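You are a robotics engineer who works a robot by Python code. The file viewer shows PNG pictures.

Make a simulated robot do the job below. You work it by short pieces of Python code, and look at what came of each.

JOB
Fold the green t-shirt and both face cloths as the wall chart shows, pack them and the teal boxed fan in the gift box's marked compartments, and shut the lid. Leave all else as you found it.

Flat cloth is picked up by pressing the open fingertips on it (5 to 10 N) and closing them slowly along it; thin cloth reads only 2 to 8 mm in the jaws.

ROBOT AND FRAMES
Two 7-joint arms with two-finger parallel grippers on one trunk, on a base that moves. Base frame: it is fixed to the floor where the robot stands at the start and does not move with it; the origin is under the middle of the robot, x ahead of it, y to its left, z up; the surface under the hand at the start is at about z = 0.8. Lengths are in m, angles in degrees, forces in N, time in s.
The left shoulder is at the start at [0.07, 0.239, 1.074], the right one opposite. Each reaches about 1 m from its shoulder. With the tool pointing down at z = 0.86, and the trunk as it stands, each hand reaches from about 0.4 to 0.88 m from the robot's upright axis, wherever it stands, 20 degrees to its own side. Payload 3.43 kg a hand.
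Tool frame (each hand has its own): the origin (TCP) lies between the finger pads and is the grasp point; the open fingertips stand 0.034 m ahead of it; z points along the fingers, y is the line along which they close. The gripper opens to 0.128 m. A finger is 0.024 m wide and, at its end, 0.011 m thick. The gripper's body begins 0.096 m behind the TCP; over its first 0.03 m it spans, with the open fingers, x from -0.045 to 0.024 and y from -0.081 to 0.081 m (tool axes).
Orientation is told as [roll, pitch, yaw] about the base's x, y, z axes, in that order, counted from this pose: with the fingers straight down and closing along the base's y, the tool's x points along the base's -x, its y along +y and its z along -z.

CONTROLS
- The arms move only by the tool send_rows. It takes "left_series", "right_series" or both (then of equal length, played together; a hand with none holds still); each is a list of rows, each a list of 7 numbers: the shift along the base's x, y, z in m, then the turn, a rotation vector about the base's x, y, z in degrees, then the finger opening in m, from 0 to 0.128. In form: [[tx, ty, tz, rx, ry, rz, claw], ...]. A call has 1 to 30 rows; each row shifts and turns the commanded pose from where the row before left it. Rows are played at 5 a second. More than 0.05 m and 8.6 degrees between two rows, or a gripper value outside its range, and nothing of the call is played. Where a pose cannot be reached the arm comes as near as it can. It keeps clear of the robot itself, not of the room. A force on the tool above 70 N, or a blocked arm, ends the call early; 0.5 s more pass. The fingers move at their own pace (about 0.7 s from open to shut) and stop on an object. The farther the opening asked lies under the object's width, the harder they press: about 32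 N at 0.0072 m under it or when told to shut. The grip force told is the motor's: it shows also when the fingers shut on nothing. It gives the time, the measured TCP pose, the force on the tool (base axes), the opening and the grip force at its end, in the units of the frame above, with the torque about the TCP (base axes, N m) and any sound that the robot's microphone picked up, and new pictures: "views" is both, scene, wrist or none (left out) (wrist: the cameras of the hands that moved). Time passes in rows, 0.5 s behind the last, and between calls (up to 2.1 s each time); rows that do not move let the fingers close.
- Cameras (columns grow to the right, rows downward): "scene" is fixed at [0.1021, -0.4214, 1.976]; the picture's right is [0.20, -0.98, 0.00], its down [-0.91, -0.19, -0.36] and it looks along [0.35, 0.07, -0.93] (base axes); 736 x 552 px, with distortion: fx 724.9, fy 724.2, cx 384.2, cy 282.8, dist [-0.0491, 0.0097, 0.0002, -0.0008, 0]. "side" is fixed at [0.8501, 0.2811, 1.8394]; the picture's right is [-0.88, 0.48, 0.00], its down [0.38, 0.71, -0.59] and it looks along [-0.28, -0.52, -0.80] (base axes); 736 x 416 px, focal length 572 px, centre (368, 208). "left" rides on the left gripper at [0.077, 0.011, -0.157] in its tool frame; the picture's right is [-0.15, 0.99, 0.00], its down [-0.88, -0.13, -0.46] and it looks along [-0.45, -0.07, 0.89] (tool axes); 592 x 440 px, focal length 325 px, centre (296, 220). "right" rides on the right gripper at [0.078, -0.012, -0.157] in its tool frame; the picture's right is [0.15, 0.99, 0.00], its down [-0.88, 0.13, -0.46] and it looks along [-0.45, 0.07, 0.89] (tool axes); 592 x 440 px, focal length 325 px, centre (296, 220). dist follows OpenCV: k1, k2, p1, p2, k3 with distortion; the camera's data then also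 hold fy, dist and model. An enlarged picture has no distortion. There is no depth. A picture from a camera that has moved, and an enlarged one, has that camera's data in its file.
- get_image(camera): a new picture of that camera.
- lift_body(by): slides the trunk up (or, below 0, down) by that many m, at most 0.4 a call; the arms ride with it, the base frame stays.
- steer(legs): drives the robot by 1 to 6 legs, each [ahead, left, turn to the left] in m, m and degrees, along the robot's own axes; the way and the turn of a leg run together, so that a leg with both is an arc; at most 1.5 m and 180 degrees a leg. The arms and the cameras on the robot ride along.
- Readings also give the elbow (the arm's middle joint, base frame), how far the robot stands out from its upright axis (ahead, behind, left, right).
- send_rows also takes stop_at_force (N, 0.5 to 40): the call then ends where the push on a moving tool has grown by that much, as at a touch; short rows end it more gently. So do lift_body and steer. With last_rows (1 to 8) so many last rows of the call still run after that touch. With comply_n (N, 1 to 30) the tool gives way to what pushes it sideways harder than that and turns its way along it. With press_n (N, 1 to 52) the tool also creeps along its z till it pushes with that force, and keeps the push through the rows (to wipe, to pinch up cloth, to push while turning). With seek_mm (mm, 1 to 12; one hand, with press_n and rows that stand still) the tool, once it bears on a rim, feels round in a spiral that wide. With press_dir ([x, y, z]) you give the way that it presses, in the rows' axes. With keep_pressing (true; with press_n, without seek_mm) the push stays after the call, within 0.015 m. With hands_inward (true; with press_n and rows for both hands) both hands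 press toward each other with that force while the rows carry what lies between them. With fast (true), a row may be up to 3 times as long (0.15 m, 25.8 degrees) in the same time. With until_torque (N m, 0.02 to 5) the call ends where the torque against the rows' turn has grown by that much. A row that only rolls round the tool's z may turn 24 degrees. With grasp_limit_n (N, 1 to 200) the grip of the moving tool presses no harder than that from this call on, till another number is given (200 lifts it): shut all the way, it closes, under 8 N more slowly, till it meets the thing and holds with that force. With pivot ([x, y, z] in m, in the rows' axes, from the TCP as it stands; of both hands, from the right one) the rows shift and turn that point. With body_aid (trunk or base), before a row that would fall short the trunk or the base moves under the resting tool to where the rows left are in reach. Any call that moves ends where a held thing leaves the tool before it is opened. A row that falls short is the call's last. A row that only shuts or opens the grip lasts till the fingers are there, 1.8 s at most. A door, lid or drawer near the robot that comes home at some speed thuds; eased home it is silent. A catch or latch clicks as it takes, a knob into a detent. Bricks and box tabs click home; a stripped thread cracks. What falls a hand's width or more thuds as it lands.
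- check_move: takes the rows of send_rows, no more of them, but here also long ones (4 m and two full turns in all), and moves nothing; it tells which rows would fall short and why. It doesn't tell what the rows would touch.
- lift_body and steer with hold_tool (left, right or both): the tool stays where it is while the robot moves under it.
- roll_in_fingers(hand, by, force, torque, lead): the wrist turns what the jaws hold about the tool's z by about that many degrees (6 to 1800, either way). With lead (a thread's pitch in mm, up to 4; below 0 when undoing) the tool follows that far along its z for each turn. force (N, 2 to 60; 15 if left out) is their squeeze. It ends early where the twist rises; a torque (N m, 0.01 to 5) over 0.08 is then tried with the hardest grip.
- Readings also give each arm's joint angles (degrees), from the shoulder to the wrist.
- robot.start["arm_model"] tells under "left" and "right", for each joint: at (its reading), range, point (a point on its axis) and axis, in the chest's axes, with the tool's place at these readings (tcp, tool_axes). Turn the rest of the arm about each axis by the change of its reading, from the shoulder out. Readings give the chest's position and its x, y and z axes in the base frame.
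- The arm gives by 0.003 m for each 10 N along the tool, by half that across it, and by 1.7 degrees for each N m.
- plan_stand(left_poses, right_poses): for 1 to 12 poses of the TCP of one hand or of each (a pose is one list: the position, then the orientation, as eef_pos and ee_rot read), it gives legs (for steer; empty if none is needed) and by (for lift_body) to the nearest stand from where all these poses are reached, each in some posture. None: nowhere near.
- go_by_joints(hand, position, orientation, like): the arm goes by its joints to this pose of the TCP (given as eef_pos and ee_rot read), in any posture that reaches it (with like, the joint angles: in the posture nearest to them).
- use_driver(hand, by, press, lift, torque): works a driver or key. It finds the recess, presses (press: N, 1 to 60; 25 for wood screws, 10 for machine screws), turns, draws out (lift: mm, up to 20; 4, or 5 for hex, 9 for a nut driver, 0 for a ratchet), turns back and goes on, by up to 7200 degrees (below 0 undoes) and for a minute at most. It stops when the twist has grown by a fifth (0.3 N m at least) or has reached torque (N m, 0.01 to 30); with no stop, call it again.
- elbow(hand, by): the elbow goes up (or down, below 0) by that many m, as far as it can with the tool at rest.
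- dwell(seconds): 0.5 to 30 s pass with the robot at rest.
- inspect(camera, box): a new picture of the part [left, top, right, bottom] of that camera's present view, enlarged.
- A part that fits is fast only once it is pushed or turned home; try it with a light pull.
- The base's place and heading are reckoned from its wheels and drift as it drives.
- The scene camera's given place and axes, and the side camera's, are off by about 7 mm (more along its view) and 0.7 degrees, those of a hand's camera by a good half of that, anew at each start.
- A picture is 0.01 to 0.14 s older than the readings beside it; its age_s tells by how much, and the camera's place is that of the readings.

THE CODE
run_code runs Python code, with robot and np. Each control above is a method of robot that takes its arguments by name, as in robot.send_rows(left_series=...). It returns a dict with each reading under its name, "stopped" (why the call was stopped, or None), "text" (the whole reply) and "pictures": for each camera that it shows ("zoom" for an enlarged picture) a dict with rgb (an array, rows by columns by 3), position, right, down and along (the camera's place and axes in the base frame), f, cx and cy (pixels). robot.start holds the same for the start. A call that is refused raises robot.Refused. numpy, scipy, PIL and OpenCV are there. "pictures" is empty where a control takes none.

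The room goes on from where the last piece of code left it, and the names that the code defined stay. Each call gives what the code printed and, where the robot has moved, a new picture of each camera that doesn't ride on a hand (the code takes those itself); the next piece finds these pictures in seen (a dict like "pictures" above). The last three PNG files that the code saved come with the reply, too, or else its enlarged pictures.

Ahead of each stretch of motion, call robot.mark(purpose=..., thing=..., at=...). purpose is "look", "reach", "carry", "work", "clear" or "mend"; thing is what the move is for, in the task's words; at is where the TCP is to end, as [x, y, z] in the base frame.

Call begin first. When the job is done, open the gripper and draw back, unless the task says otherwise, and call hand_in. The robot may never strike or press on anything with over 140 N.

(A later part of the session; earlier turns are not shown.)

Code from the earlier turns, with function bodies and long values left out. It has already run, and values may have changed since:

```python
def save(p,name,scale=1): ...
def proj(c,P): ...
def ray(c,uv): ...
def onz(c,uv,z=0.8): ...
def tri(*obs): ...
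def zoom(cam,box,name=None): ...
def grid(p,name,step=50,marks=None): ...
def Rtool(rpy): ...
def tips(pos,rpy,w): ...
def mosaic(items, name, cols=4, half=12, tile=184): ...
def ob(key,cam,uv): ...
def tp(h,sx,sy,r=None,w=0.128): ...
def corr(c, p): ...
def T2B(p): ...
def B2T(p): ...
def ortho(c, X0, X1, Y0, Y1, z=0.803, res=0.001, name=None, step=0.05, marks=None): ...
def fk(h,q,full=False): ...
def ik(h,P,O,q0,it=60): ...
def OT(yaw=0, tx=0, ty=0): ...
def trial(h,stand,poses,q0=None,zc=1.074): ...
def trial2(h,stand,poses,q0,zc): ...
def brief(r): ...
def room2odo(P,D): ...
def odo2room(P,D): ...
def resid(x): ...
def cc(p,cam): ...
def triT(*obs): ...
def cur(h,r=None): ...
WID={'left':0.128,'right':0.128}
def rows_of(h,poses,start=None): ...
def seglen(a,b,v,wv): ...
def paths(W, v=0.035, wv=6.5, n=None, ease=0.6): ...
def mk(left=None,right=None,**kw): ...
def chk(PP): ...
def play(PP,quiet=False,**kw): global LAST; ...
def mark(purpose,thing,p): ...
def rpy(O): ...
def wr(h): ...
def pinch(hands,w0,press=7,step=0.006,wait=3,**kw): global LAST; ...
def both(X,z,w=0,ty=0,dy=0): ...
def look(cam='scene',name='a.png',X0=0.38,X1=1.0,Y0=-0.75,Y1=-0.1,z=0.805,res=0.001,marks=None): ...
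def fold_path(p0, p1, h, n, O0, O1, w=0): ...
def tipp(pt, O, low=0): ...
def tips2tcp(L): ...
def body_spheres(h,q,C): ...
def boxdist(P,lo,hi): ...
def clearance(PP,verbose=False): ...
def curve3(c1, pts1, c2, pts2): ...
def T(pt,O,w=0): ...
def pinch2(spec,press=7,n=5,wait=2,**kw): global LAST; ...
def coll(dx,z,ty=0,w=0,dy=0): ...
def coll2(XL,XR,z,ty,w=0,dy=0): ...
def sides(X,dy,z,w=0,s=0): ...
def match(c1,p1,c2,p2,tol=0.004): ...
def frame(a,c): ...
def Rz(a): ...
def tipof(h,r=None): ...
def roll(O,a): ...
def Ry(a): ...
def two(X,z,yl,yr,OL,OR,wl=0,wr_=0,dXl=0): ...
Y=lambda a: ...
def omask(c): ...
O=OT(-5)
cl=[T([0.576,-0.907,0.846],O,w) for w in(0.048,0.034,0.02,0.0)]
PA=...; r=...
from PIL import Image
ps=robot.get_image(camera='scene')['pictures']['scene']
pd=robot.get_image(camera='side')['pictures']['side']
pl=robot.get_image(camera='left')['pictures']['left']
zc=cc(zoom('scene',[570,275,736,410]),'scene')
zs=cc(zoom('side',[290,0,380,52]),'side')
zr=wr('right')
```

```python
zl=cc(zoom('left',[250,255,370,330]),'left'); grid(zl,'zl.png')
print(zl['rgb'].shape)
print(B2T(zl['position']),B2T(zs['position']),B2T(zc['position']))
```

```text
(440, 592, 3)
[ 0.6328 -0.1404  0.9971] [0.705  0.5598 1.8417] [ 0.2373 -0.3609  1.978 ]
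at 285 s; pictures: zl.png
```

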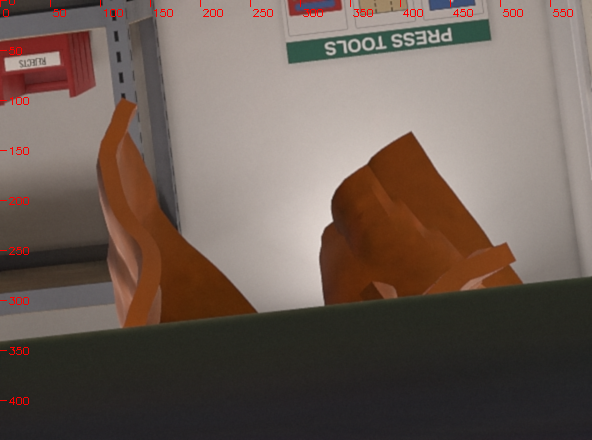

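```python
match(zl,[(128,102),(411,133),(510,250),(375,285)],zs,[(248,278),(352,272),(572,222),(312,268),(150,88)],tol=0.01)
# draw epipolar lines of left tips in side & scene
def epi(c1,uv,c2,d0=0.25,d1=0.55,n=16):
    P0=np.array(c1['position']); dd=onz(c1,uv,P0[2]+0.05)-P0; dd/=np.linalg.norm(dd)
    pts=[P0+dd*d for d in np.linspace(d0,d1,n)]
    return proj(c2,np.array(pts)),B2T(np.array(pts))
for uv in [(128,102),(411,133),(510,250)]:
    a,b=epi(zl,uv,zs); c_,_=epi(zl,uv,zc)
    print(uv); print(np.round(np.c_[b,a,c_],3)[::2])
```

```text
(128, 102) (572, 222) [ 0.566 -0.54   1.03 ] 0.0064
(411, 133) (248, 278) [ 0.648 -0.512  1.042] 0.0071
(411, 133) (352, 272) [ 0.634 -0.507  1.043] 0.0073
(411, 133) (312, 268) [ 0.639 -0.512  1.043] 0.0019
(510, 250) (248, 278) [ 0.657 -0.48   1.065] 0.0004
(510, 250) (312, 268) [ 0.648 -0.479  1.066] 0.0091
(510, 250) (150, 88) [ 0.669 -0.551  1.078] 0.0069
(375, 285) (352, 272) [ 0.629 -0.475  1.068] 0.0
(375, 285) (312, 268) [ 0.634 -0.478  1.068] 0.0052
(128, 102)
[[  0.596  -0.387   1.017 518.674 620.566 -98.541 205.291]
 [  0.59   -0.426   1.021 521.041 513.385  -1.21  275.044]
 [  0.584  -0.466   1.024 523.33  409.743  98.536 346.527]
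 [  0.578  -0.505   1.027 525.544 309.467 200.787 419.806]
 [  0.572  -0.545   1.03  527.687 212.397 305.638 494.948]
 [  0.566  -0.584   1.034 529.763 118.381 413.191 572.026]
 [  0.56   -0.623   1.037 531.775  27.276 523.551 651.116]
 [  0.554  -0.663   1.04  533.725 -61.049 636.829 732.297]]
(411, 133)
[[   0.638   -0.389    1.027  359.248  602.906  -31.657   98.907]
 [   0.639   -0.428    1.032  339.011  492.145   76.966  149.958]
 [   0.64    -0.468    1.037  319.394  384.782  188.172  202.223]
 [   0.641   -0.508    1.042  300.369  280.661  302.056  255.746]
 [   0.642   -0.547    1.047  281.911  179.639  418.715  310.573]
 [   0.643   -0.587    1.052  263.994   81.579  538.252  366.753]
 [   0.643   -0.627    1.056  246.595  -13.647  660.774  424.335]
 [   0.644   -0.666    1.061  229.691 -106.161  786.394  483.374]]
(510, 250)
[[   0.65    -0.385    1.046  310.951  561.522  -12.704   47.051]
 [   0.653   -0.424    1.054  283.392  442.883  100.945   89.75 ]
 [   0.656   -0.463    1.061  256.566  327.397  217.839  133.668]
 [   0.659   -0.502    1.069  230.444  214.942  338.119  178.858]
 [   0.662   -0.542    1.077  204.999  105.398  461.934  225.376]
 [   0.665   -0.581    1.085  180.203   -1.345  589.443  273.281]
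 [   0.667   -0.62     1.093  156.034 -105.394  720.812  322.637]
 [   0.67    -0.659    1.1    132.467 -206.849  856.22   373.511]]
at 285 s; pictures: none, as the robot has not moved
```

```python
match(zs,[(572,222),(440,247),(312,268),(410,105)],zc,[(105,270),(105,200),(125,105),(205,160),(130,335),(320,512),(220,390)],tol=0.012)
PP=mk(left=[T((0.575,-0.43,1.035),OT(-90,-82),0.05)])
c=chk(PP); print(c['text'][:300]); clearance(PP); print(len(PP['left']))
```

```text
(572, 222) (105, 270) [ 0.576 -0.447  1.101] 0.0037
(572, 222) (105, 200) [ 0.583 -0.432  1.116] 0.0103
(572, 222) (130, 335) [ 0.57  -0.466  1.084] 0.0004
(572, 222) (320, 512) [ 0.565 -0.549  1.027] 0.0064
(572, 222) (220, 390) [ 0.571 -0.498  1.064] 0.006
(440, 247) (105, 270) [ 0.597 -0.454  1.082] 0.0106
(440, 247) (105, 200) [ 0.605 -0.44   1.097] 0.0035
(440, 247) (125, 105) [ 0.616 -0.425  1.116] 0.0082
(440, 247) (320, 512) [ 0.588 -0.56   1.004] 0.0093
(440, 247) (220, 390) [ 0.593 -0.507  1.043] 0.0089
(312, 268) (125, 105) [ 0.638 -0.432  1.099] 0.0052
(312, 268) (205, 160) [ 0.639 -0.462  1.079] 0.0013
(410, 105) (125, 105) [ 0.613 -0.427  1.149] 0.003
(410, 105) (205, 160) [ 0.613 -0.455  1.132] 0.0007
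5 rows: every row is in reach
every row is in reach
{} end q [ 60.  55. -76. 127. 135. -23. -66.] [ 126.   29. -101.  107.  -59.   88.  -45.]
5
at 285 s; pictures: scene, side
```

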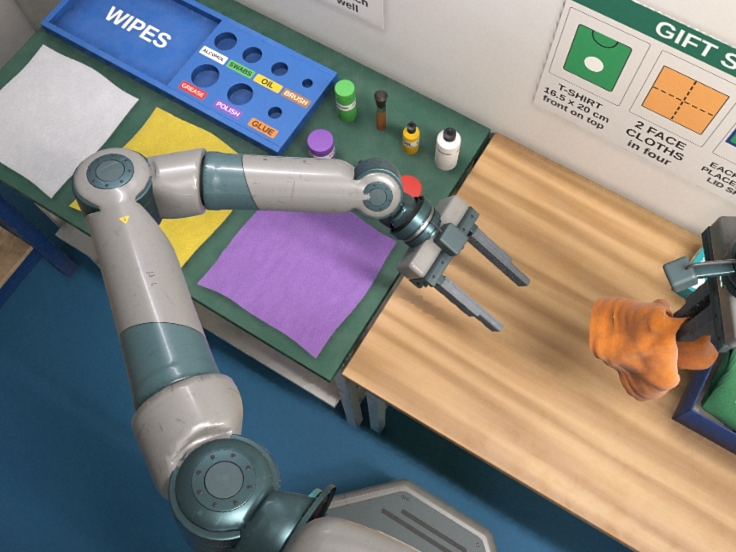

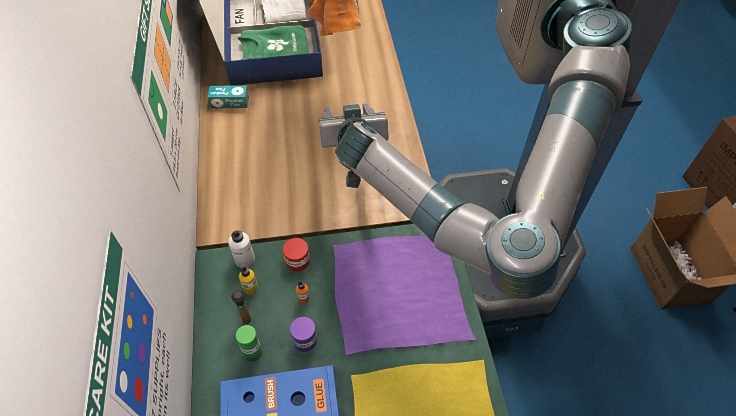

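```python
mark('reach','orange face cloth',(0.575,-0.40,1.04))
r=play(PP)
zl1=wr('left'); grid(zl1,'zl1.png')
zl2=cc(zoom('left',[170,130,430,323]),'left'); grid(zl2,'zl2.png')
```

```text
t 286.7 stopped None
left T [ 0.5754 -0.3963  1.04  ] rot [2.6, -82.3, -112.6] F [1.0, 1.4, -1.2] w 0.0495 g 0.1 q [59.4, 54.9, -74.6, 127.0, 134.7, -23.1, -66.1] elb [0.42 0.14 1.07]
right T [ 0.6303 -0.5304  1.1941] rot [-0.1, -0.3, -79.7] F [0.4, 0.5, -0.7] w 0.0108 g 10.9 q [125.7, 28.7, -101.0, 106.9, -58.7, 88.2, -45.3] elb [ 0.51 -0.85  1.43]
left joints allow a turn about the tool's z of: [130.0, -260.0]
at 287 s; pictures: scene, side, zl1.png, zl2.png
```

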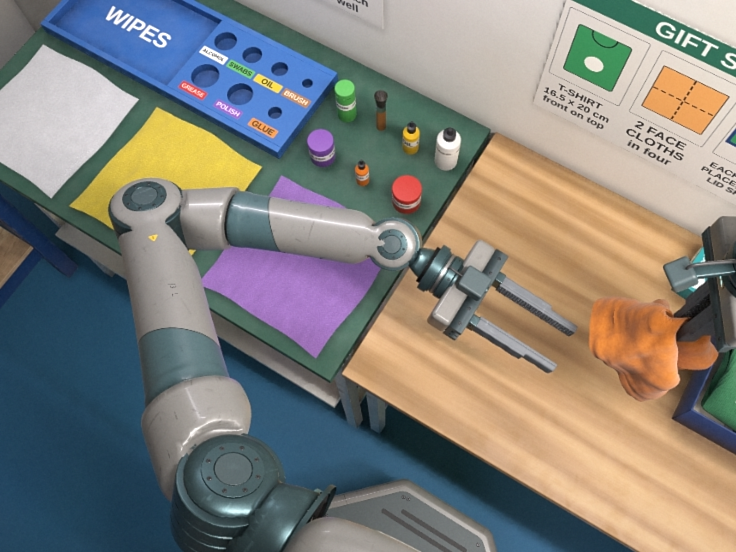

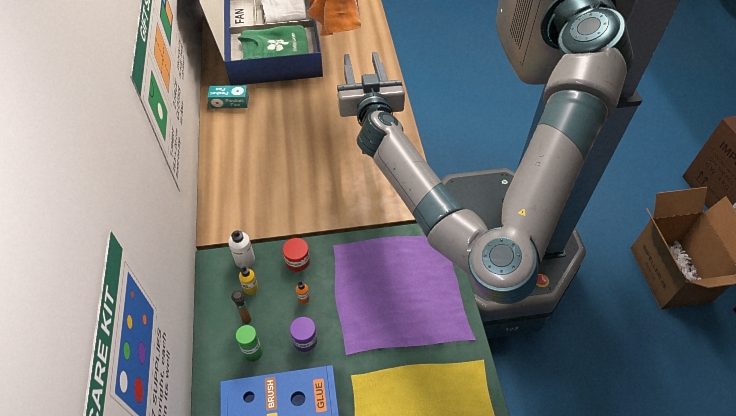

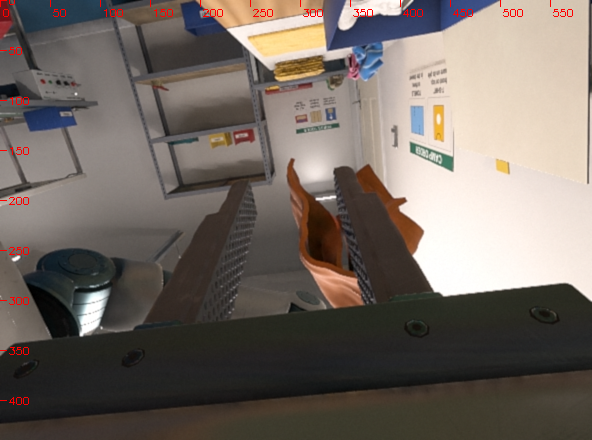

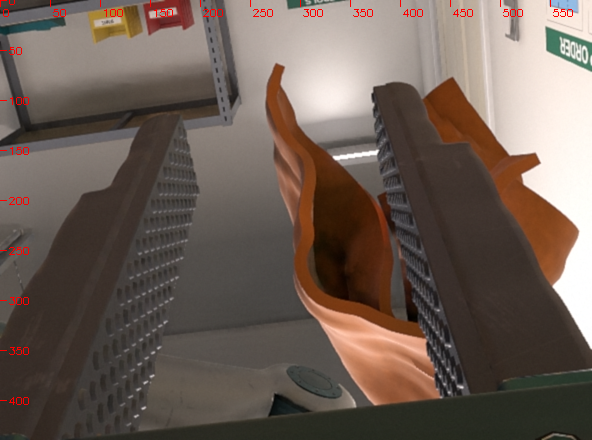

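```python
print(triT((zl,(128,102)),(zl2,(280,66))))
print(triT((zl,(411,133)),(zl2,(452,78))))
print(triT((zl,(510,250)),(zl2,(538,157))))
edge2=[(280,66),(273,95),(283,125),(305,165),(306,195),(301,260),(315,295),(360,312),(415,330)]
curve3(zl2,edge2[:7],zc,[(335,513),(310,510),(265,480),(235,440),(218,392),(180,368),(130,335),(108,305),(105,260)])
print('far edge')
far=[(280,66),(290,120),(320,150),(355,178),(380,215),(388,260),(388,310)]
curve3(zl2,far[:5],zc,[(335,513),(370,500),(410,485),(430,467),(470,440),(476,410),(466,380)])
```

```text
(array([ 0.5721, -0.5445,  1.0306]), [0.0001, 0.0001])
(array([ 0.6417, -0.5429,  1.0461]), [0.0001, 0.0001])
(array([ 0.6573, -0.4791,  1.0645]), [0.0001, 0.0001])
(280, 66) [ 0.573  -0.5266  1.028 ] [0.0, 0.0]
(273, 95) [ 0.5667 -0.5517  1.0436] [0.0, 0.0]
(283, 125) [ 0.5714 -0.513   1.0484] [0.0, 0.0]
(305, 165) [ 0.5783 -0.4917  1.0593] [0.0, 0.0]
(306, 195) [ 0.578  -0.4718  1.064 ] [0.0, 0.0]
(301, 260) [ 0.5735 -0.4615  1.0829] [0.0, 0.0]
(315, 295) [ 0.5768 -0.4527  1.092 ] [0.0001, 0.0001]
far edge
(280, 66) [ 0.5714 -0.555   1.0322] [0.0, 0.0]
(290, 120) [ 0.572  -0.5574  1.0568] [0.0, 0.0]
(320, 150) [ 0.5831 -0.5647  1.0743] [0.0, 0.0]
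(355, 178) [ 0.5974 -0.5676  1.091 ] [0.0, 0.0]
(380, 215) [ 0.6049 -0.5564  1.1062] [0.0015, 0.0015]
at 287 s; pictures: none, as the robot has not moved
```

```python
PP=mk(left=[T((0.595,-0.465,1.055),OT(-90,-115),0.04)],right=[T((0.65,-0.57,1.21),OT(-60,30),0.0)],v=0.08)
print(len(PP['left']),WID)
c=chk(PP); print(c['text'][:300]); clearance(PP,True)
PP2=mk(left=[T((0.595,-0.465,1.055),OT(-90,-115),0.04),T((0.595,-0.54,1.10),OT(-90,-125),0.04)],right=[T((0.65,-0.57,1.21),OT(-60,30),0.0)]*2)
c=chk(PP2); print(c['text'][:300]); clearance(PP2,True)
```

```text
7 {'left': 0.05, 'right': 0.0}
7 rows: every row is in reach
every row is in reach
0 [ 55.  54. -71. 126. 137. -24. -70.] [ 125.   30. -100.  106.  -59.   87.  -47.] 0.153
1 [ 49.  51. -66. 124. 142. -25. -76.] [124.  34. -99. 107. -58.  86. -49.] 0.157
2 [ 42.  48. -59. 121. 146. -27. -83.] [123.  38. -97. 107. -57.  84. -51.] 0.163
3 [ 36.  44. -54. 119. 149. -30. -89.] [122.  41. -96. 106. -55.  82. -54.] 0.169
4 [ 31.  39. -50. 116. 152. -33. -94.] [121.  44. -94. 106. -54.  80. -57.] 0.175
5 [ 27.  36. -47. 114. 154. -36. -97.] [119.  47. -93. 105. -52.  78. -59.] 0.181
6 [ 26.  33. -45. 112. 155. -38. -99.] [119.  49. -92. 105. -51.  78. -61.] 0.184
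{'table left': (0.038, 6)} end q [ 26.  33. -45. 112. 155. -38. -99.] [119.  49. -92. 105. -51.  78. -61.]
9 rows: every row is in reach
every row is in reach
0 [ 55.  54. -71. 125. 138. -24. -71.] [ 125.   31. -100.  106.  -58.   88.  -48.] 0.159
1 [ 47.  51. -64. 123. 143. -27. -78.] [124.  35. -99. 106. -57.  86. -50.] 0.172
2 [ 40.  48. -57. 120. 148. -29. -85.] [123.  39. -97. 105. -56.  85. -54.] 0.184
3 [ 34.  43. -52. 117. 152. -32. -91.] [122.  43. -95. 105. -54.  83. -57.] 0.189
4 [ 29.  38. -48. 115. 154. -35. -96.] [120.  46. -93. 105. -52.  80. -59.] 0.189
5 [  26.   33.  -46.  112.  156.  -38. -100.] [119.  49. -92. 105. -51.  78. -61.] 0.182
6 [  25.   28.  -45.  111.  156.  -37. -102.] [119.  49. -92. 105. -51.  78. -61.] 0.157
7 [  26.   23.  -46.  110.  156.  -35. -103.] [119.  49. -92. 105. -51.  78. -61.] 0.128
8 [  26.   20.  -46.  110.  156.  -34. -104.] [119.  49. -92. 105. -51.  78. -61.] 0.113
{'table left': (-0.0, 8)} end q [  26.   20.  -46.  110.  156.  -34. -104.] [119.  49. -92. 105. -51.  78. -61.]
at 287 s; pictures: scene, side
```

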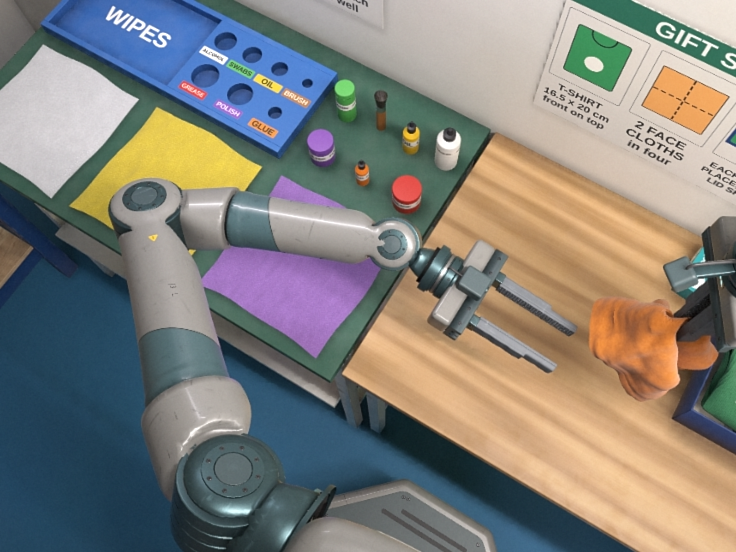

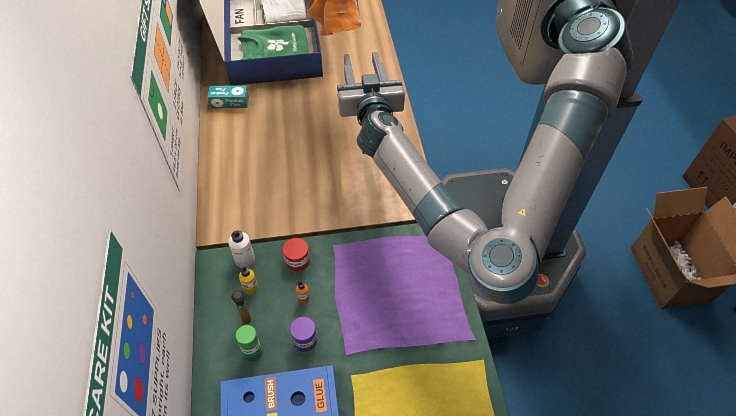

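```python
PP=mk(left=[T((0.595,-0.465,1.13),OT(-90,-100),0.04)],right=[T((0.65,-0.585,1.26),OT(-60,40),0.0)],v=0.08)
c=chk(PP); print(c['text'][:300]); clearance(PP)
PP2=mk(left=[T((0.595,-0.465,1.13),OT(-90,-100),0.04),T((0.595,-0.56,1.16),OT(-90,-105),0.04)],right=[T((0.65,-0.585,1.26),OT(-60,40),0.0)]*2); clearance(PP2)
if 'every row' in c['text']:
    mark('reach','orange face cloth',(0.595,-0.432,1.124))
    r=play(PP)
    zl3=cc(zoom('left',[170,110,430,303]),'left'); grid(zl3,'zl3.png')
    zc3=cc(zoom('scene',[560,260,736,410]),'scene'); grid(zc3,'zc3.png')
```

```text
8 rows: every row is in reach
every row is in reach
{} end q [ 49.  45. -59. 124. 146. -22. -74.] [118.  53. -88. 101. -44.  77. -65.]
{} end q [ 55.  32. -66. 122. 143. -11. -73.] [118.  53. -88. 101. -44.  77. -65.]
t 289.7 stopped None
left T [ 0.5948 -0.432   1.1239] rot [179.5, -80.2, 70.7] F [1.4, 0.7, -1.4] w 0.0405 g 0.0 q [47.6, 44.5, -55.7, 124.5, 141.2, -23.3, -69.6] elb [0.44 0.09 1.  ]
right T [ 0.6501 -0.6065  1.286 ] rot [22.4, 33.9, -72.9] F [0.5, 0.9, -0.3] w 0.0103 g 9.9 q [118.0, 52.8, -87.1, 102.1, -44.3, 77.4, -64.2] elb [ 0.44 -0.99  1.34]
left joints allow a turn about the tool's z of: [130.0, -260.0]
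right joints allow a turn about the tool's z of: [270.0, -120.0]
at 290 s; pictures: scene, side, zl3.png, zc3.png
```

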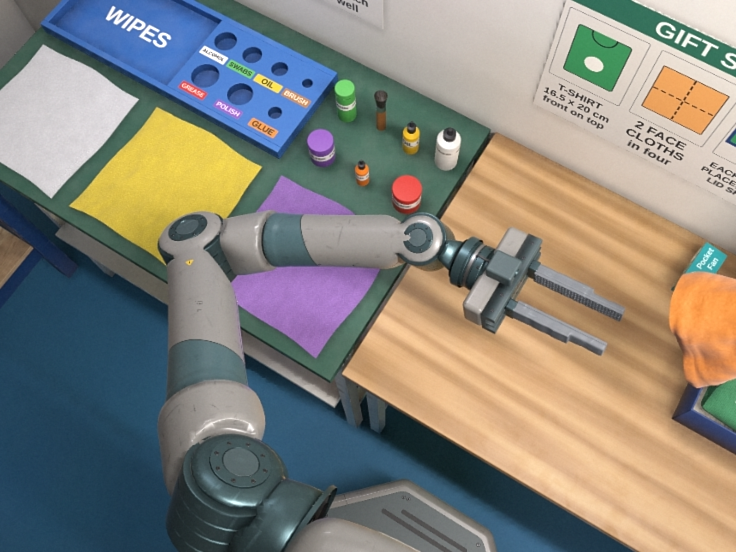

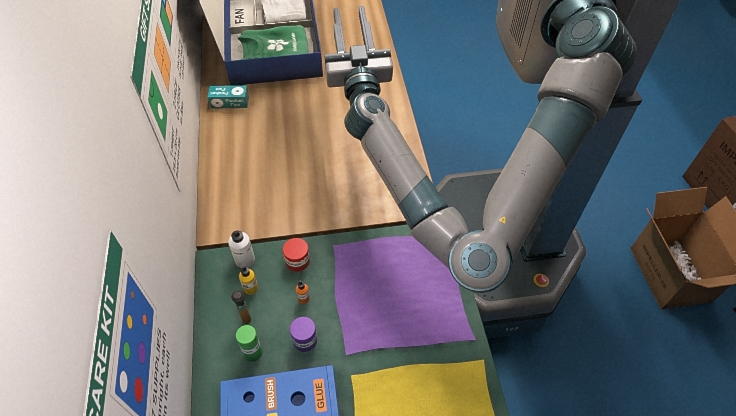

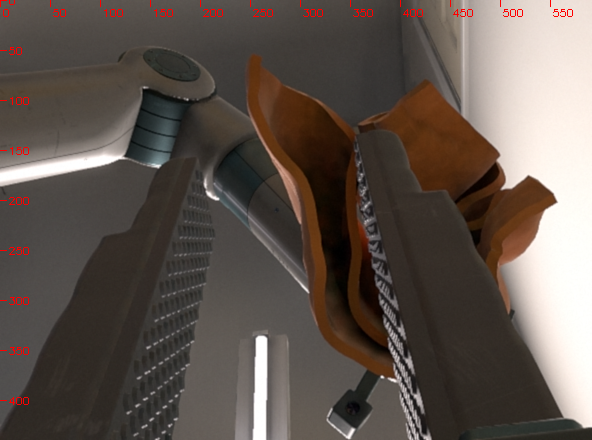

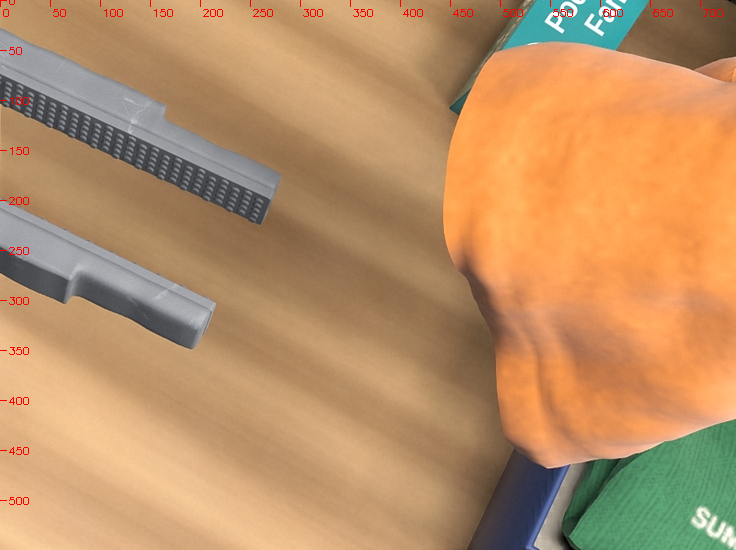

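```python
zl4=cc(zoom('left',[170,110,430,303]),'left'); grid(zl4,'zl4.png')
sil=[(660,440),(600,458),(550,467),(520,450),(500,415),(495,350),(480,305),(452,260),(443,210)]
curve3(zl3,[(254,58),(253,100),(272,145),(300,190),(312,240),(320,310),(345,345)],zc3,sil)
print(triT((zl3,(254,58)),(zc3,(548,467))))
a,b=epi(zl3,(254,58),zc3,0.24,0.34,11); print(np.round(np.c_[b,a],3))
zr=wr('right'); grid(zr,'zr.png',marks=proj(zr,T2B(b)))
```

```text
(254, 58) [ 0.5846 -0.5831  1.1374] [0.0, 0.0]
(253, 100) [ 0.581  -0.5826  1.1554] [0.0, 0.0]
(272, 145) [ 0.5849 -0.59    1.1818] [0.0, 0.0]
(300, 190) [ 0.5966 -0.5368  1.1741] [0.0, 0.0]
(312, 240) [ 0.5986 -0.5242  1.1893] [0.0, 0.0]
(320, 310) [ 0.598  -0.5082  1.211 ] [0.0, 0.0]
(345, 345) [ 0.6046 -0.4991  1.2214] [0.0012, 0.0012]
(array([ 0.5836, -0.5797,  1.1356]), [0.0014, 0.0014])
[[  0.59   -0.517   1.111 354.407 366.11 ]
 [  0.589  -0.526   1.115 382.461 379.322]
 [  0.588  -0.535   1.118 410.86  392.696]
 [  0.588  -0.545   1.122 439.612 406.237]
 [  0.587  -0.554   1.126 468.723 419.946]
 [  0.586  -0.563   1.129 498.199 433.827]
 [  0.585  -0.572   1.133 528.047 447.884]
 [  0.585  -0.582   1.137 558.275 462.12 ]
 [  0.584  -0.591   1.141 588.89  476.537]
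 [  0.583  -0.6     1.144 619.9   491.141]
 [  0.583  -0.609   1.148 651.311 505.934]]
at 290 s; pictures: zl4.png, zr.png
```

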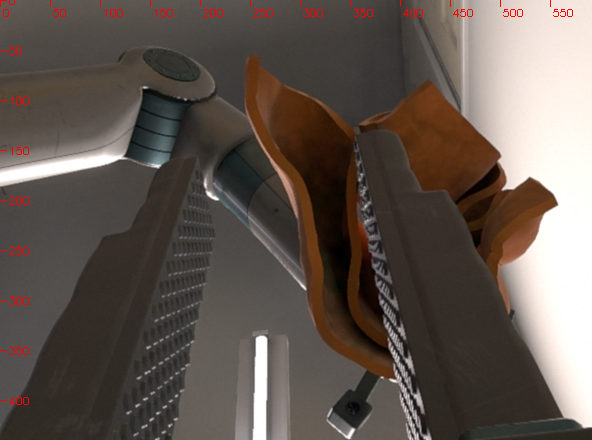

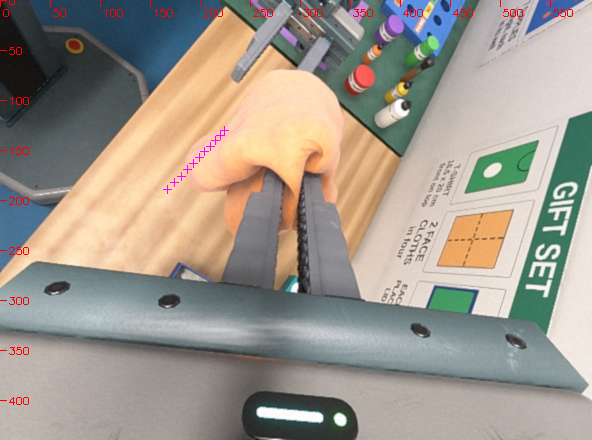

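```python
O=OT(-90,-102)
PP=mk(left=[T((0.587,-0.53,1.140),O,0.04),T((0.586,-0.587,1.1515),O,0.04)],v=0.08)
c=chk(PP); print(c['text'][:100]); clearance(PP)
mark('reach','orange face cloth',tipp((0.586,-0.587,1.1515),O))
r=play(PP)
zl5=cc(zoom('left',[190,130,410,293]),'left'); grid(zl5,'zl5.png')
zc5=cc(zoom('scene',[620,300,736,410]),'scene'); grid(zc5,'zc5.png')
print(triT((zl3,(254,58)),(zl3,(254,59))) if 0 else '')
```

```text
3 rows: every row is in reach
every row is in reach
{} end q [ 60.  31. -72. 122. 133.  -6. -63.] [118.  53. -87. 102. -44.  77. -64.]
t 292.0 stopped None
left T [ 0.586  -0.5539  1.1447] rot [-179.7, -78.3, 70.1] F [2.0, 0.0, -1.3] w 0.0405 g 0.0 q [61.0, 31.2, -72.7, 123.2, 130.9, -4.9, -60.3] elb [0.52 0.   1.03]
right T [ 0.65   -0.6071  1.2859] rot [22.4, 33.9, -72.9] F [-0.1, 0.8, 0.1] w 0.0103 g 9.9 q [118.0, 52.8, -87.1, 102.2, -44.3, 77.4, -64.2] elb [ 0.44 -0.99  1.34]
left joints allow a turn about the tool's z of: [140.0, -260.0]
at 292 s; pictures: scene, side, zl5.png, zc5.png
```

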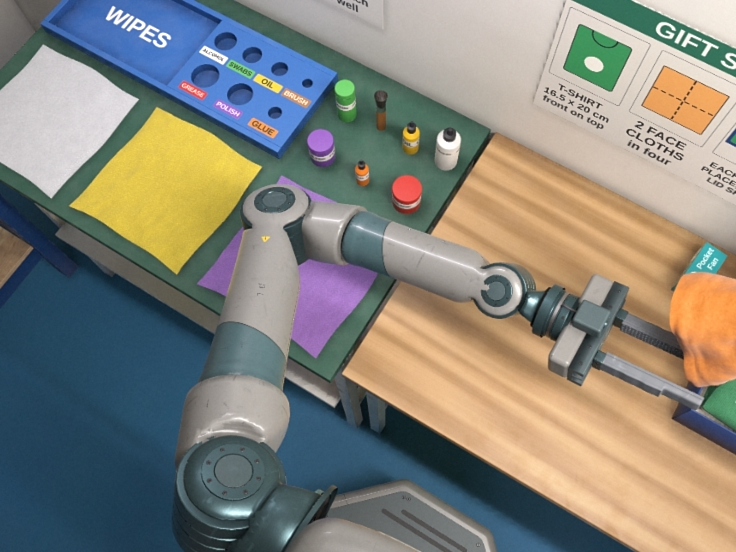

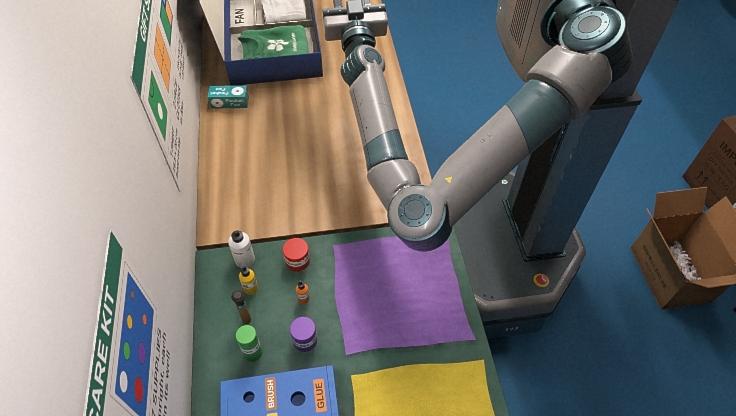

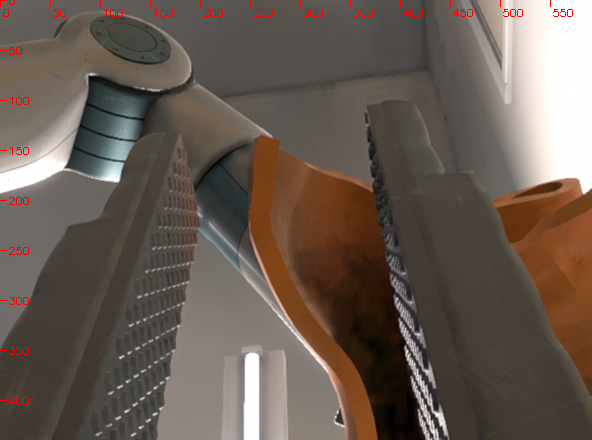

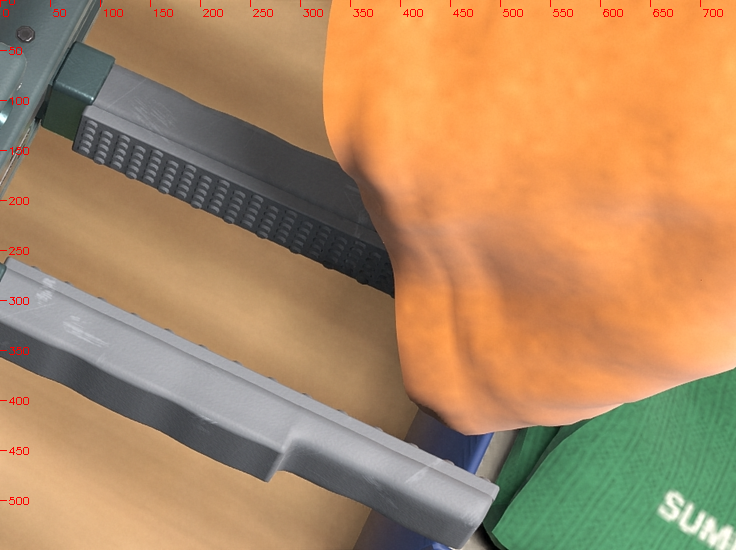

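```python
p,e=triT((zl3,(254,58)),(zl5,(267,140))); print(p,e,tipof('left'))
d=(tipof('left')-p)@OT(-90,-102); print('tip minus corner in tool axes',d)
if 0.012<d[2]<0.03:
    mark('reach','orange face cloth',cur('left')[0])
    r=robot.send_rows(left_series=[[0,0,0,0,0,0,0.02],[0,0,0,0,0,0,0.0]],grasp_limit_n=20); LAST=r; WID['left']=0; brief(r)
    zl6=cc(zoom('left',[190,130,410,293]),'left'); grid(zl6,'zl6.png')
```

```text
[ 0.5857 -0.5737  1.1337] [0.0003, 0.0003] [ 0.5861 -0.5872  1.1516]
tip minus corner in tool axes [-0.0147  0.0004  0.0169]
t 293.6 stopped None
left T [ 0.586  -0.5535  1.1442] rot [-179.3, -78.2, 69.7] F [1.4, 0.3, -1.0] w 0.0029 g 31.8 q [60.6, 31.1, -72.3, 123.1, 130.8, -5.2, -60.3] elb [0.52 0.   1.02]
right T [ 0.65   -0.6071  1.2859] rot [22.4, 33.9, -72.9] F [0.0, 0.8, 0.0] w 0.0103 g 10.0 q [118.0, 52.8, -87.1, 102.2, -44.3, 77.4, -64.2] elb [ 0.44 -0.99  1.34]
at 294 s; pictures: scene, side, zl6.png
```

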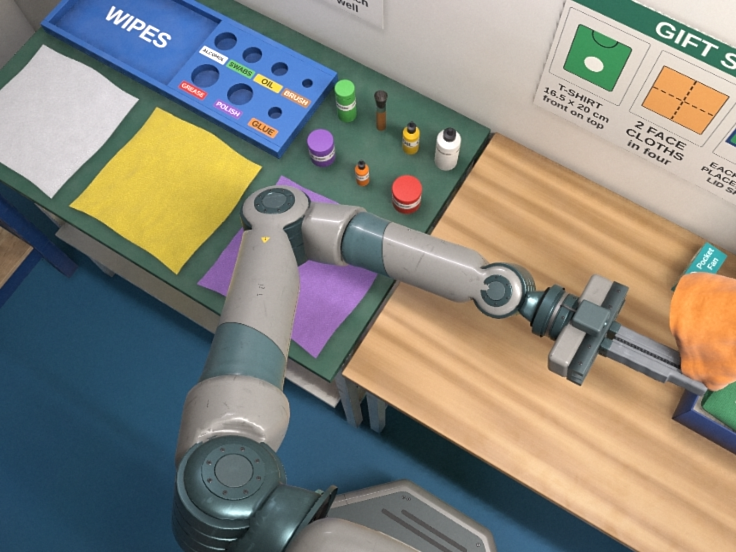

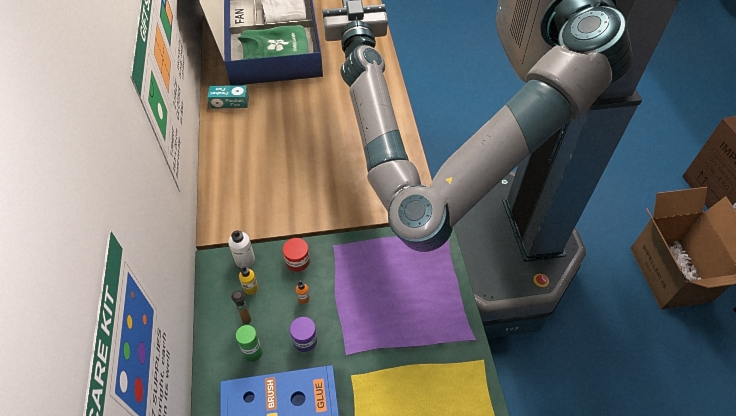

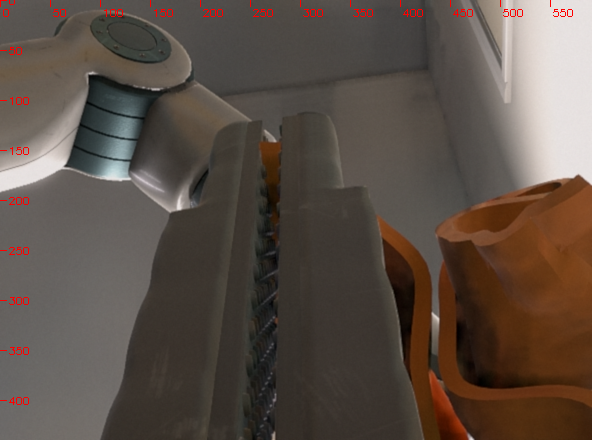

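```python
PP=mk(left=[T((0.60,-0.48,1.205),OT(-90,-58),0),T((0.603,-0.47,1.207),OT(-90,-54),0),T((0.612,-0.43,1.21),OT(-90,-32),0),T((0.62,-0.40,1.20),OT(-90,-12),0)],
      right=[T((0.64,-0.60,1.17),OT(-75,50),0.0),T((0.64,-0.60,1.16),OT(-77,52),0.04),T((0.63,-0.635,1.11),OT(-85,58),0.04),T((0.62,-0.60,1.02),OT(-90,65),0.04)],v=0.12)
c=chk(PP); print(c['text'][:300]); clearance(PP,True)
for a,b in zip(PP['left'],PP['right']): print(np.round(a[0]+a[1][:,2]*0.034,3),np.round(b[0]+b[1][:,2]*0.034,3),round(b[2],3),round(np.linalg.norm(a[0]+a[1][:,2]*0.034-b[0]-b[1][:,2]*0.034),3))
```

```text
16 rows: every row is in reach
every row is in reach
0 [ 66.  33. -76. 124. 132.  -4. -58.] [117.  53. -87. 102. -44.  77. -65.] 0.095
1 [ 76.  36. -84. 126. 134.  -2. -53.] [116.  55. -88. 103. -44.  75. -64.] 0.083
2 [ 88.  39. -91. 127. 137.  -3. -49.] [115.  56. -88. 105. -44.  73. -63.] 0.074
3 [ 98.  40. -96. 127. 139.  -6. -46.] [113.  58. -89. 106. -43.  71. -62.] 0.071
4 [ 106.   41. -101.  126.  141.  -10.  -43.] [112.  59. -89. 108. -43.  69. -61.] 0.076
5 [ 113.   41. -104.  125.  142.  -16.  -40.] [110.  61. -90. 109. -43.  67. -61.] 0.086
6 [ 119.   41. -107.  123.  143.  -22.  -37.] [109.  62. -90. 110. -43.  65. -61.] 0.101
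7 [ 124.   40. -109.  121.  143.  -29.  -35.] [107.  63. -91. 111. -43.  63. -61.] 0.119
8 [ 128.   39. -111.  118.  143.  -35.  -33.] [105.  65. -91. 112. -42.  60. -61.] 0.138
9 [ 131.   37. -112.  116.  143.  -41.  -32.] [103.  67. -92. 112. -40.  60. -63.] 0.164
10 [ 134.   35. -113.  113.  143.  -47.  -30.] [101.  69. -92. 112. -39.  59. -65.] 0.191
11 [ 137.   32. -115.  111.  143.  -52.  -30.] [ 98.  71. -93. 112. -37.  58. -66.] 0.211
12 [ 139.   29. -116.  109.  142.  -57.  -29.] [ 95.  71. -93. 113. -36.  55. -69.] 0.225
13 [ 140.   27. -117.  107.  142.  -62.  -28.] [ 91.  71. -94. 114. -35.  51. -72.] 0.237
14 [ 141.   24. -118.  105.  141.  -65.  -28.] [ 87.  70. -95. 115. -33.  47. -75.] 0.245
15 [ 142.   22. -119.  104.  141.  -67.  -28.] [ 85.  70. -96. 115. -33.  45. -76.] 0.25
{} end q [ 142.   22. -119.  104.  141.  -67.  -28.] [ 85.  70. -96. 115. -33.  45. -76.]
[ 0.586 -0.58   1.156] [ 0.649 -0.587  1.255] 0.0 0.117
[ 0.587 -0.568  1.166] [ 0.647 -0.589  1.247] 0.0 0.103
[ 0.588 -0.553  1.175] [ 0.644 -0.592  1.235] 0.0 0.091
[ 0.59  -0.538  1.183] [ 0.643 -0.594  1.223] 0.0 0.087
[ 0.592 -0.523  1.19 ] [ 0.641 -0.596  1.21 ] 0.0 0.09
[ 0.595 -0.508  1.196] [ 0.641 -0.598  1.196] 0.0 0.101
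[ 0.598 -0.493  1.201] [ 0.64  -0.599  1.182] 0.0 0.116
[ 0.601 -0.477  1.206] [ 0.64  -0.6    1.167] 0.011 0.135
[ 0.605 -0.463  1.208] [ 0.64  -0.603  1.152] 0.04 0.154
[ 0.607 -0.452  1.21 ] [ 0.637 -0.614  1.14 ] 0.04 0.18
[ 0.61  -0.441  1.211] [ 0.634 -0.628  1.127] 0.04 0.207
[ 0.612 -0.43   1.21 ] [ 0.63  -0.635  1.111] 0.04 0.228
[ 0.614 -0.421  1.208] [ 0.627 -0.631  1.089] 0.04 0.242
[ 0.617 -0.411  1.205] [ 0.624 -0.622  1.062] 0.04 0.255
[ 0.619 -0.404  1.202] [ 0.621 -0.609  1.035] 0.04 0.264
[ 0.62 -0.4   1.2 ] [ 0.62 -0.6   1.02] 0.04 0.269
at 294 s; pictures: scene, side
```

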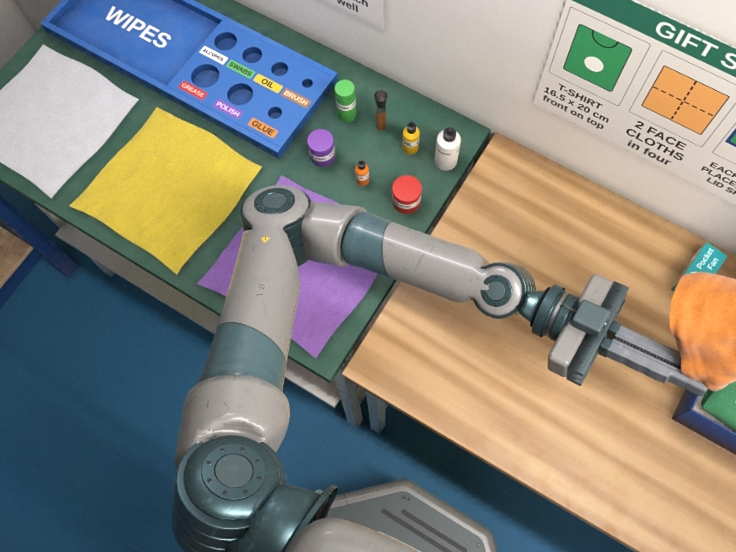

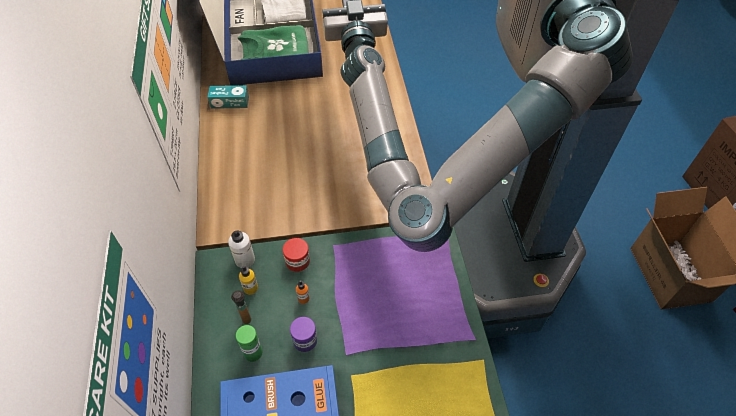

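```python
PP['right']=[(a[0],a[1],0.0 if i<6 else 0.04) for i,a in enumerate(PP['right'])]
mark('work','orange face cloth',PP['left'][-1][0])
r=play(PP)
r=robot.dwell(seconds=1.0); LAST=r
zr=wr('right'); grid(zr,'zr.png')
zl=wr('left'); grid(zl,'zl.png')
```

```text
t 298.4 stopped None
left T [ 0.6197 -0.3932  1.2343] rot [0.0, -12.4, -110.1] F [-0.2, 0.6, -0.5] w 0.0031 g 19.9 q [138.0, 24.7, -112.9, 104.5, 136.8, -70.2, -24.1] elb [ 0.46 -0.04  1.49]
right T [ 0.6197 -0.6302  1.0346] rot [0.1, 65.3, -109.7] F [0.4, 0.5, -0.1] w 0.0403 g 0.1 q [86.3, 70.2, -96.7, 116.2, -32.6, 44.1, -76.4] elb [ 0.36 -1.06  1.19]
left joints allow a turn about the tool's z of: [170.0, -220.0]
right joints allow a turn about the tool's z of: [280.0, -110.0]
at 300 s; pictures: scene, side, zr.png, zl.png
```

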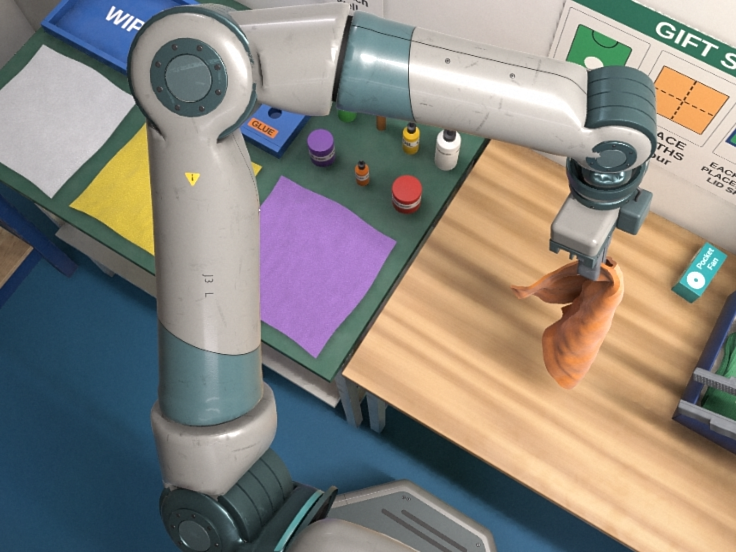

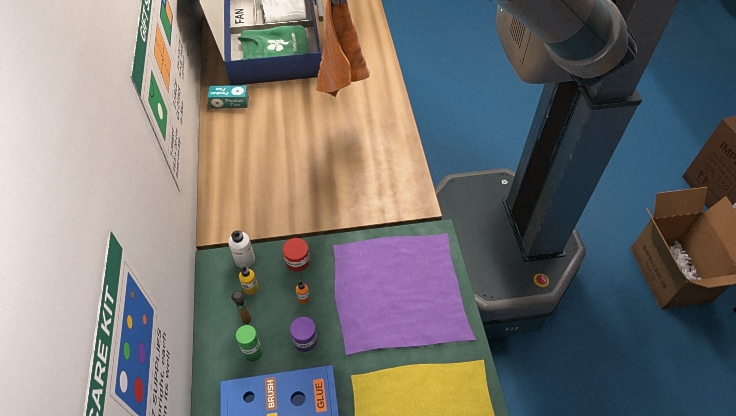

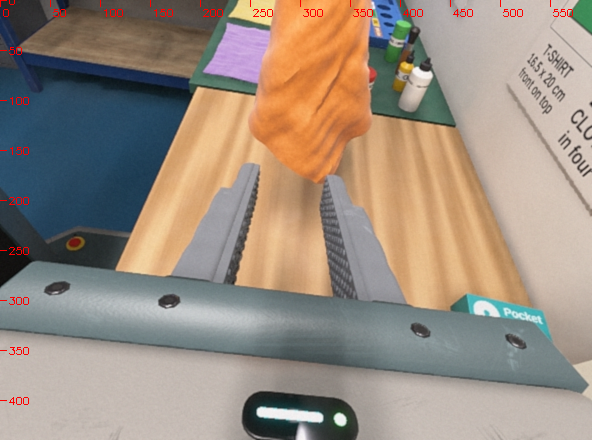

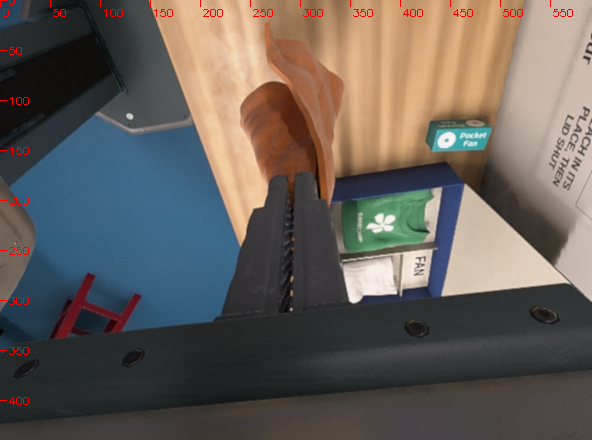

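```python
zc=cc(zoom('scene',[490,240,670,400]),'scene'); grid(zc,'zc.png')
zs=cc(zoom('side',[270,0,440,105]),'side'); grid(zs,'zs.png')
zl=cc(zoom('left',[170,10,420,220]),'left'); grid(zl,'zl.png')
```

```text
at 303 s; pictures: zc.png, zs.png, zl.png
```

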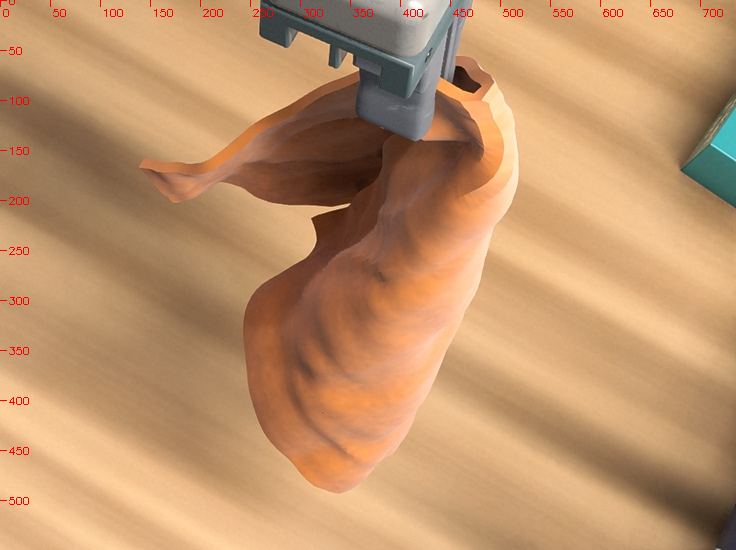

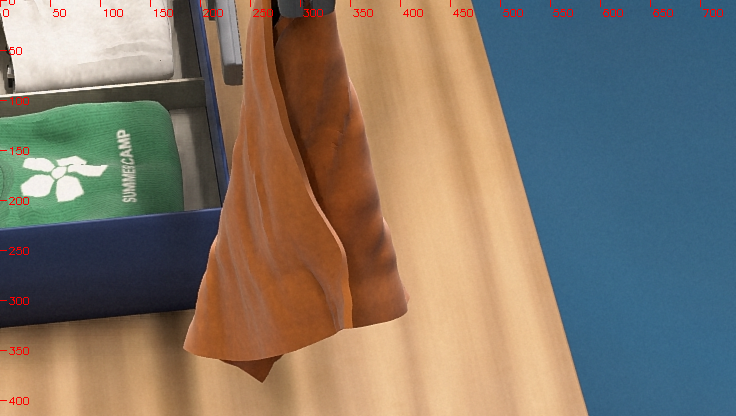

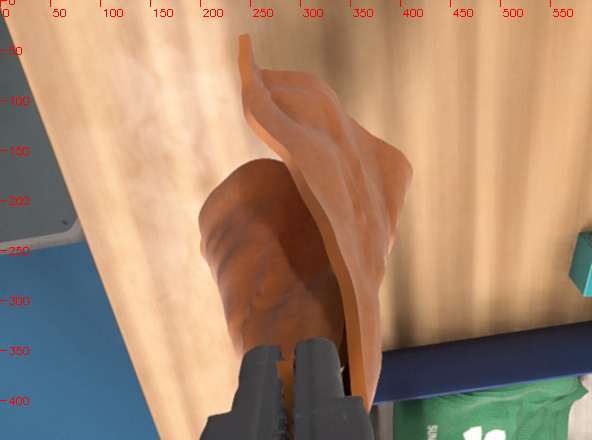

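```python
print(triT((zc,(142,163)),(zs,(345,329)),(zl,(244,36))))
print(triT((zc,(312,217)),(zs,(262,381))))
eL=[(244,36),(246,80),(250,115),(290,160),(320,215),(345,275),(355,340),(360,400)]
curve3(zl,eL,zc,[(142,163),(175,168),(205,165),(240,138),(280,115),(320,95),(355,78),(420,60),(455,58)])
print('side edge'); curve3(zs,[(345,329),(346,280),(340,245),(310,195),(290,140),(275,80),(268,20)],zc,[(142,163),(175,168),(205,165),(240,138),(280,115),(320,95),(355,78),(420,60),(455,58)])
print('bottom edge'); curve3(zs,[(345,329),(320,340),(290,353),(250,361),(210,359),(184,348)],zl,[(244,36),(256,60),(265,70),(300,72),(330,85),(345,110),(380,135),(405,155),(412,175)])
zc2=cc(zoom('scene',[570,240,640,300]),'scene'); grid(zc2,'zc2.png')
zr2=cc(zoom('right',[190,0,430,190]),'right'); grid(zr2,'zr2.png')
```

```text
(array([ 0.6133, -0.3327,  1.0521]), [0.0007, 0.0015, 0.0011])
(array([ 0.6591, -0.4011,  0.9641]), [0.0073, 0.0073])
(244, 36) [ 0.6142 -0.3333  1.0526] [0.0, 0.0]
(246, 80) [ 0.6129 -0.3458  1.0686] [0.0001, 0.0001]
(250, 115) [ 0.6133 -0.3547  1.0857] [0.0, 0.0]
(290, 160) [ 0.6265 -0.3655  1.1122] [0.0, 0.0]
(320, 215) [ 0.6345 -0.3769  1.1388] [0.0, 0.0]
(345, 275) [ 0.6398 -0.388   1.1637] [0.0, 0.0]
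(355, 340) [ 0.6398 -0.398   1.1877] [0.0, 0.0]
(360, 400) [ 0.6386 -0.4072  1.2058] [0.0001, 0.0001]
side edge
(345, 329) [ 0.6128 -0.332   1.0527] [0.001, 0.001]
(346, 280) [ 0.6094 -0.3436  1.0742] [0.0, 0.0]
(340, 245) [ 0.6108 -0.3539  1.0884] [0.0, 0.0]
(310, 195) [ 0.624  -0.3643  1.1129] [0.0, 0.0]
(290, 140) [ 0.6316 -0.3751  1.1387] [0.0001, 0.0001]
(275, 80) [ 0.6366 -0.3861  1.1661] [0.0, 0.0]
(268, 20) [ 0.6373 -0.3974  1.1919] [0.0001, 0.0001]
bottom edge
(345, 329) [ 0.613  -0.3336  1.0507] [0.0012, 0.0012]
(320, 340) [ 0.6232 -0.3519  1.0286] [0.0001, 0.0001]
(290, 353) [ 0.6391 -0.3596  1.0147] [0.0, 0.0]
(250, 361) [ 0.6593 -0.3871  0.987 ] [0.0001, 0.0001]
(210, 359) [ 0.6804 -0.4097  0.971 ] [0.0001, 0.0001]
(184, 348) [ 0.693  -0.4317  0.961 ] [0.0012, 0.0012]
at 306 s; pictures: zc2.png, zr2.png
```

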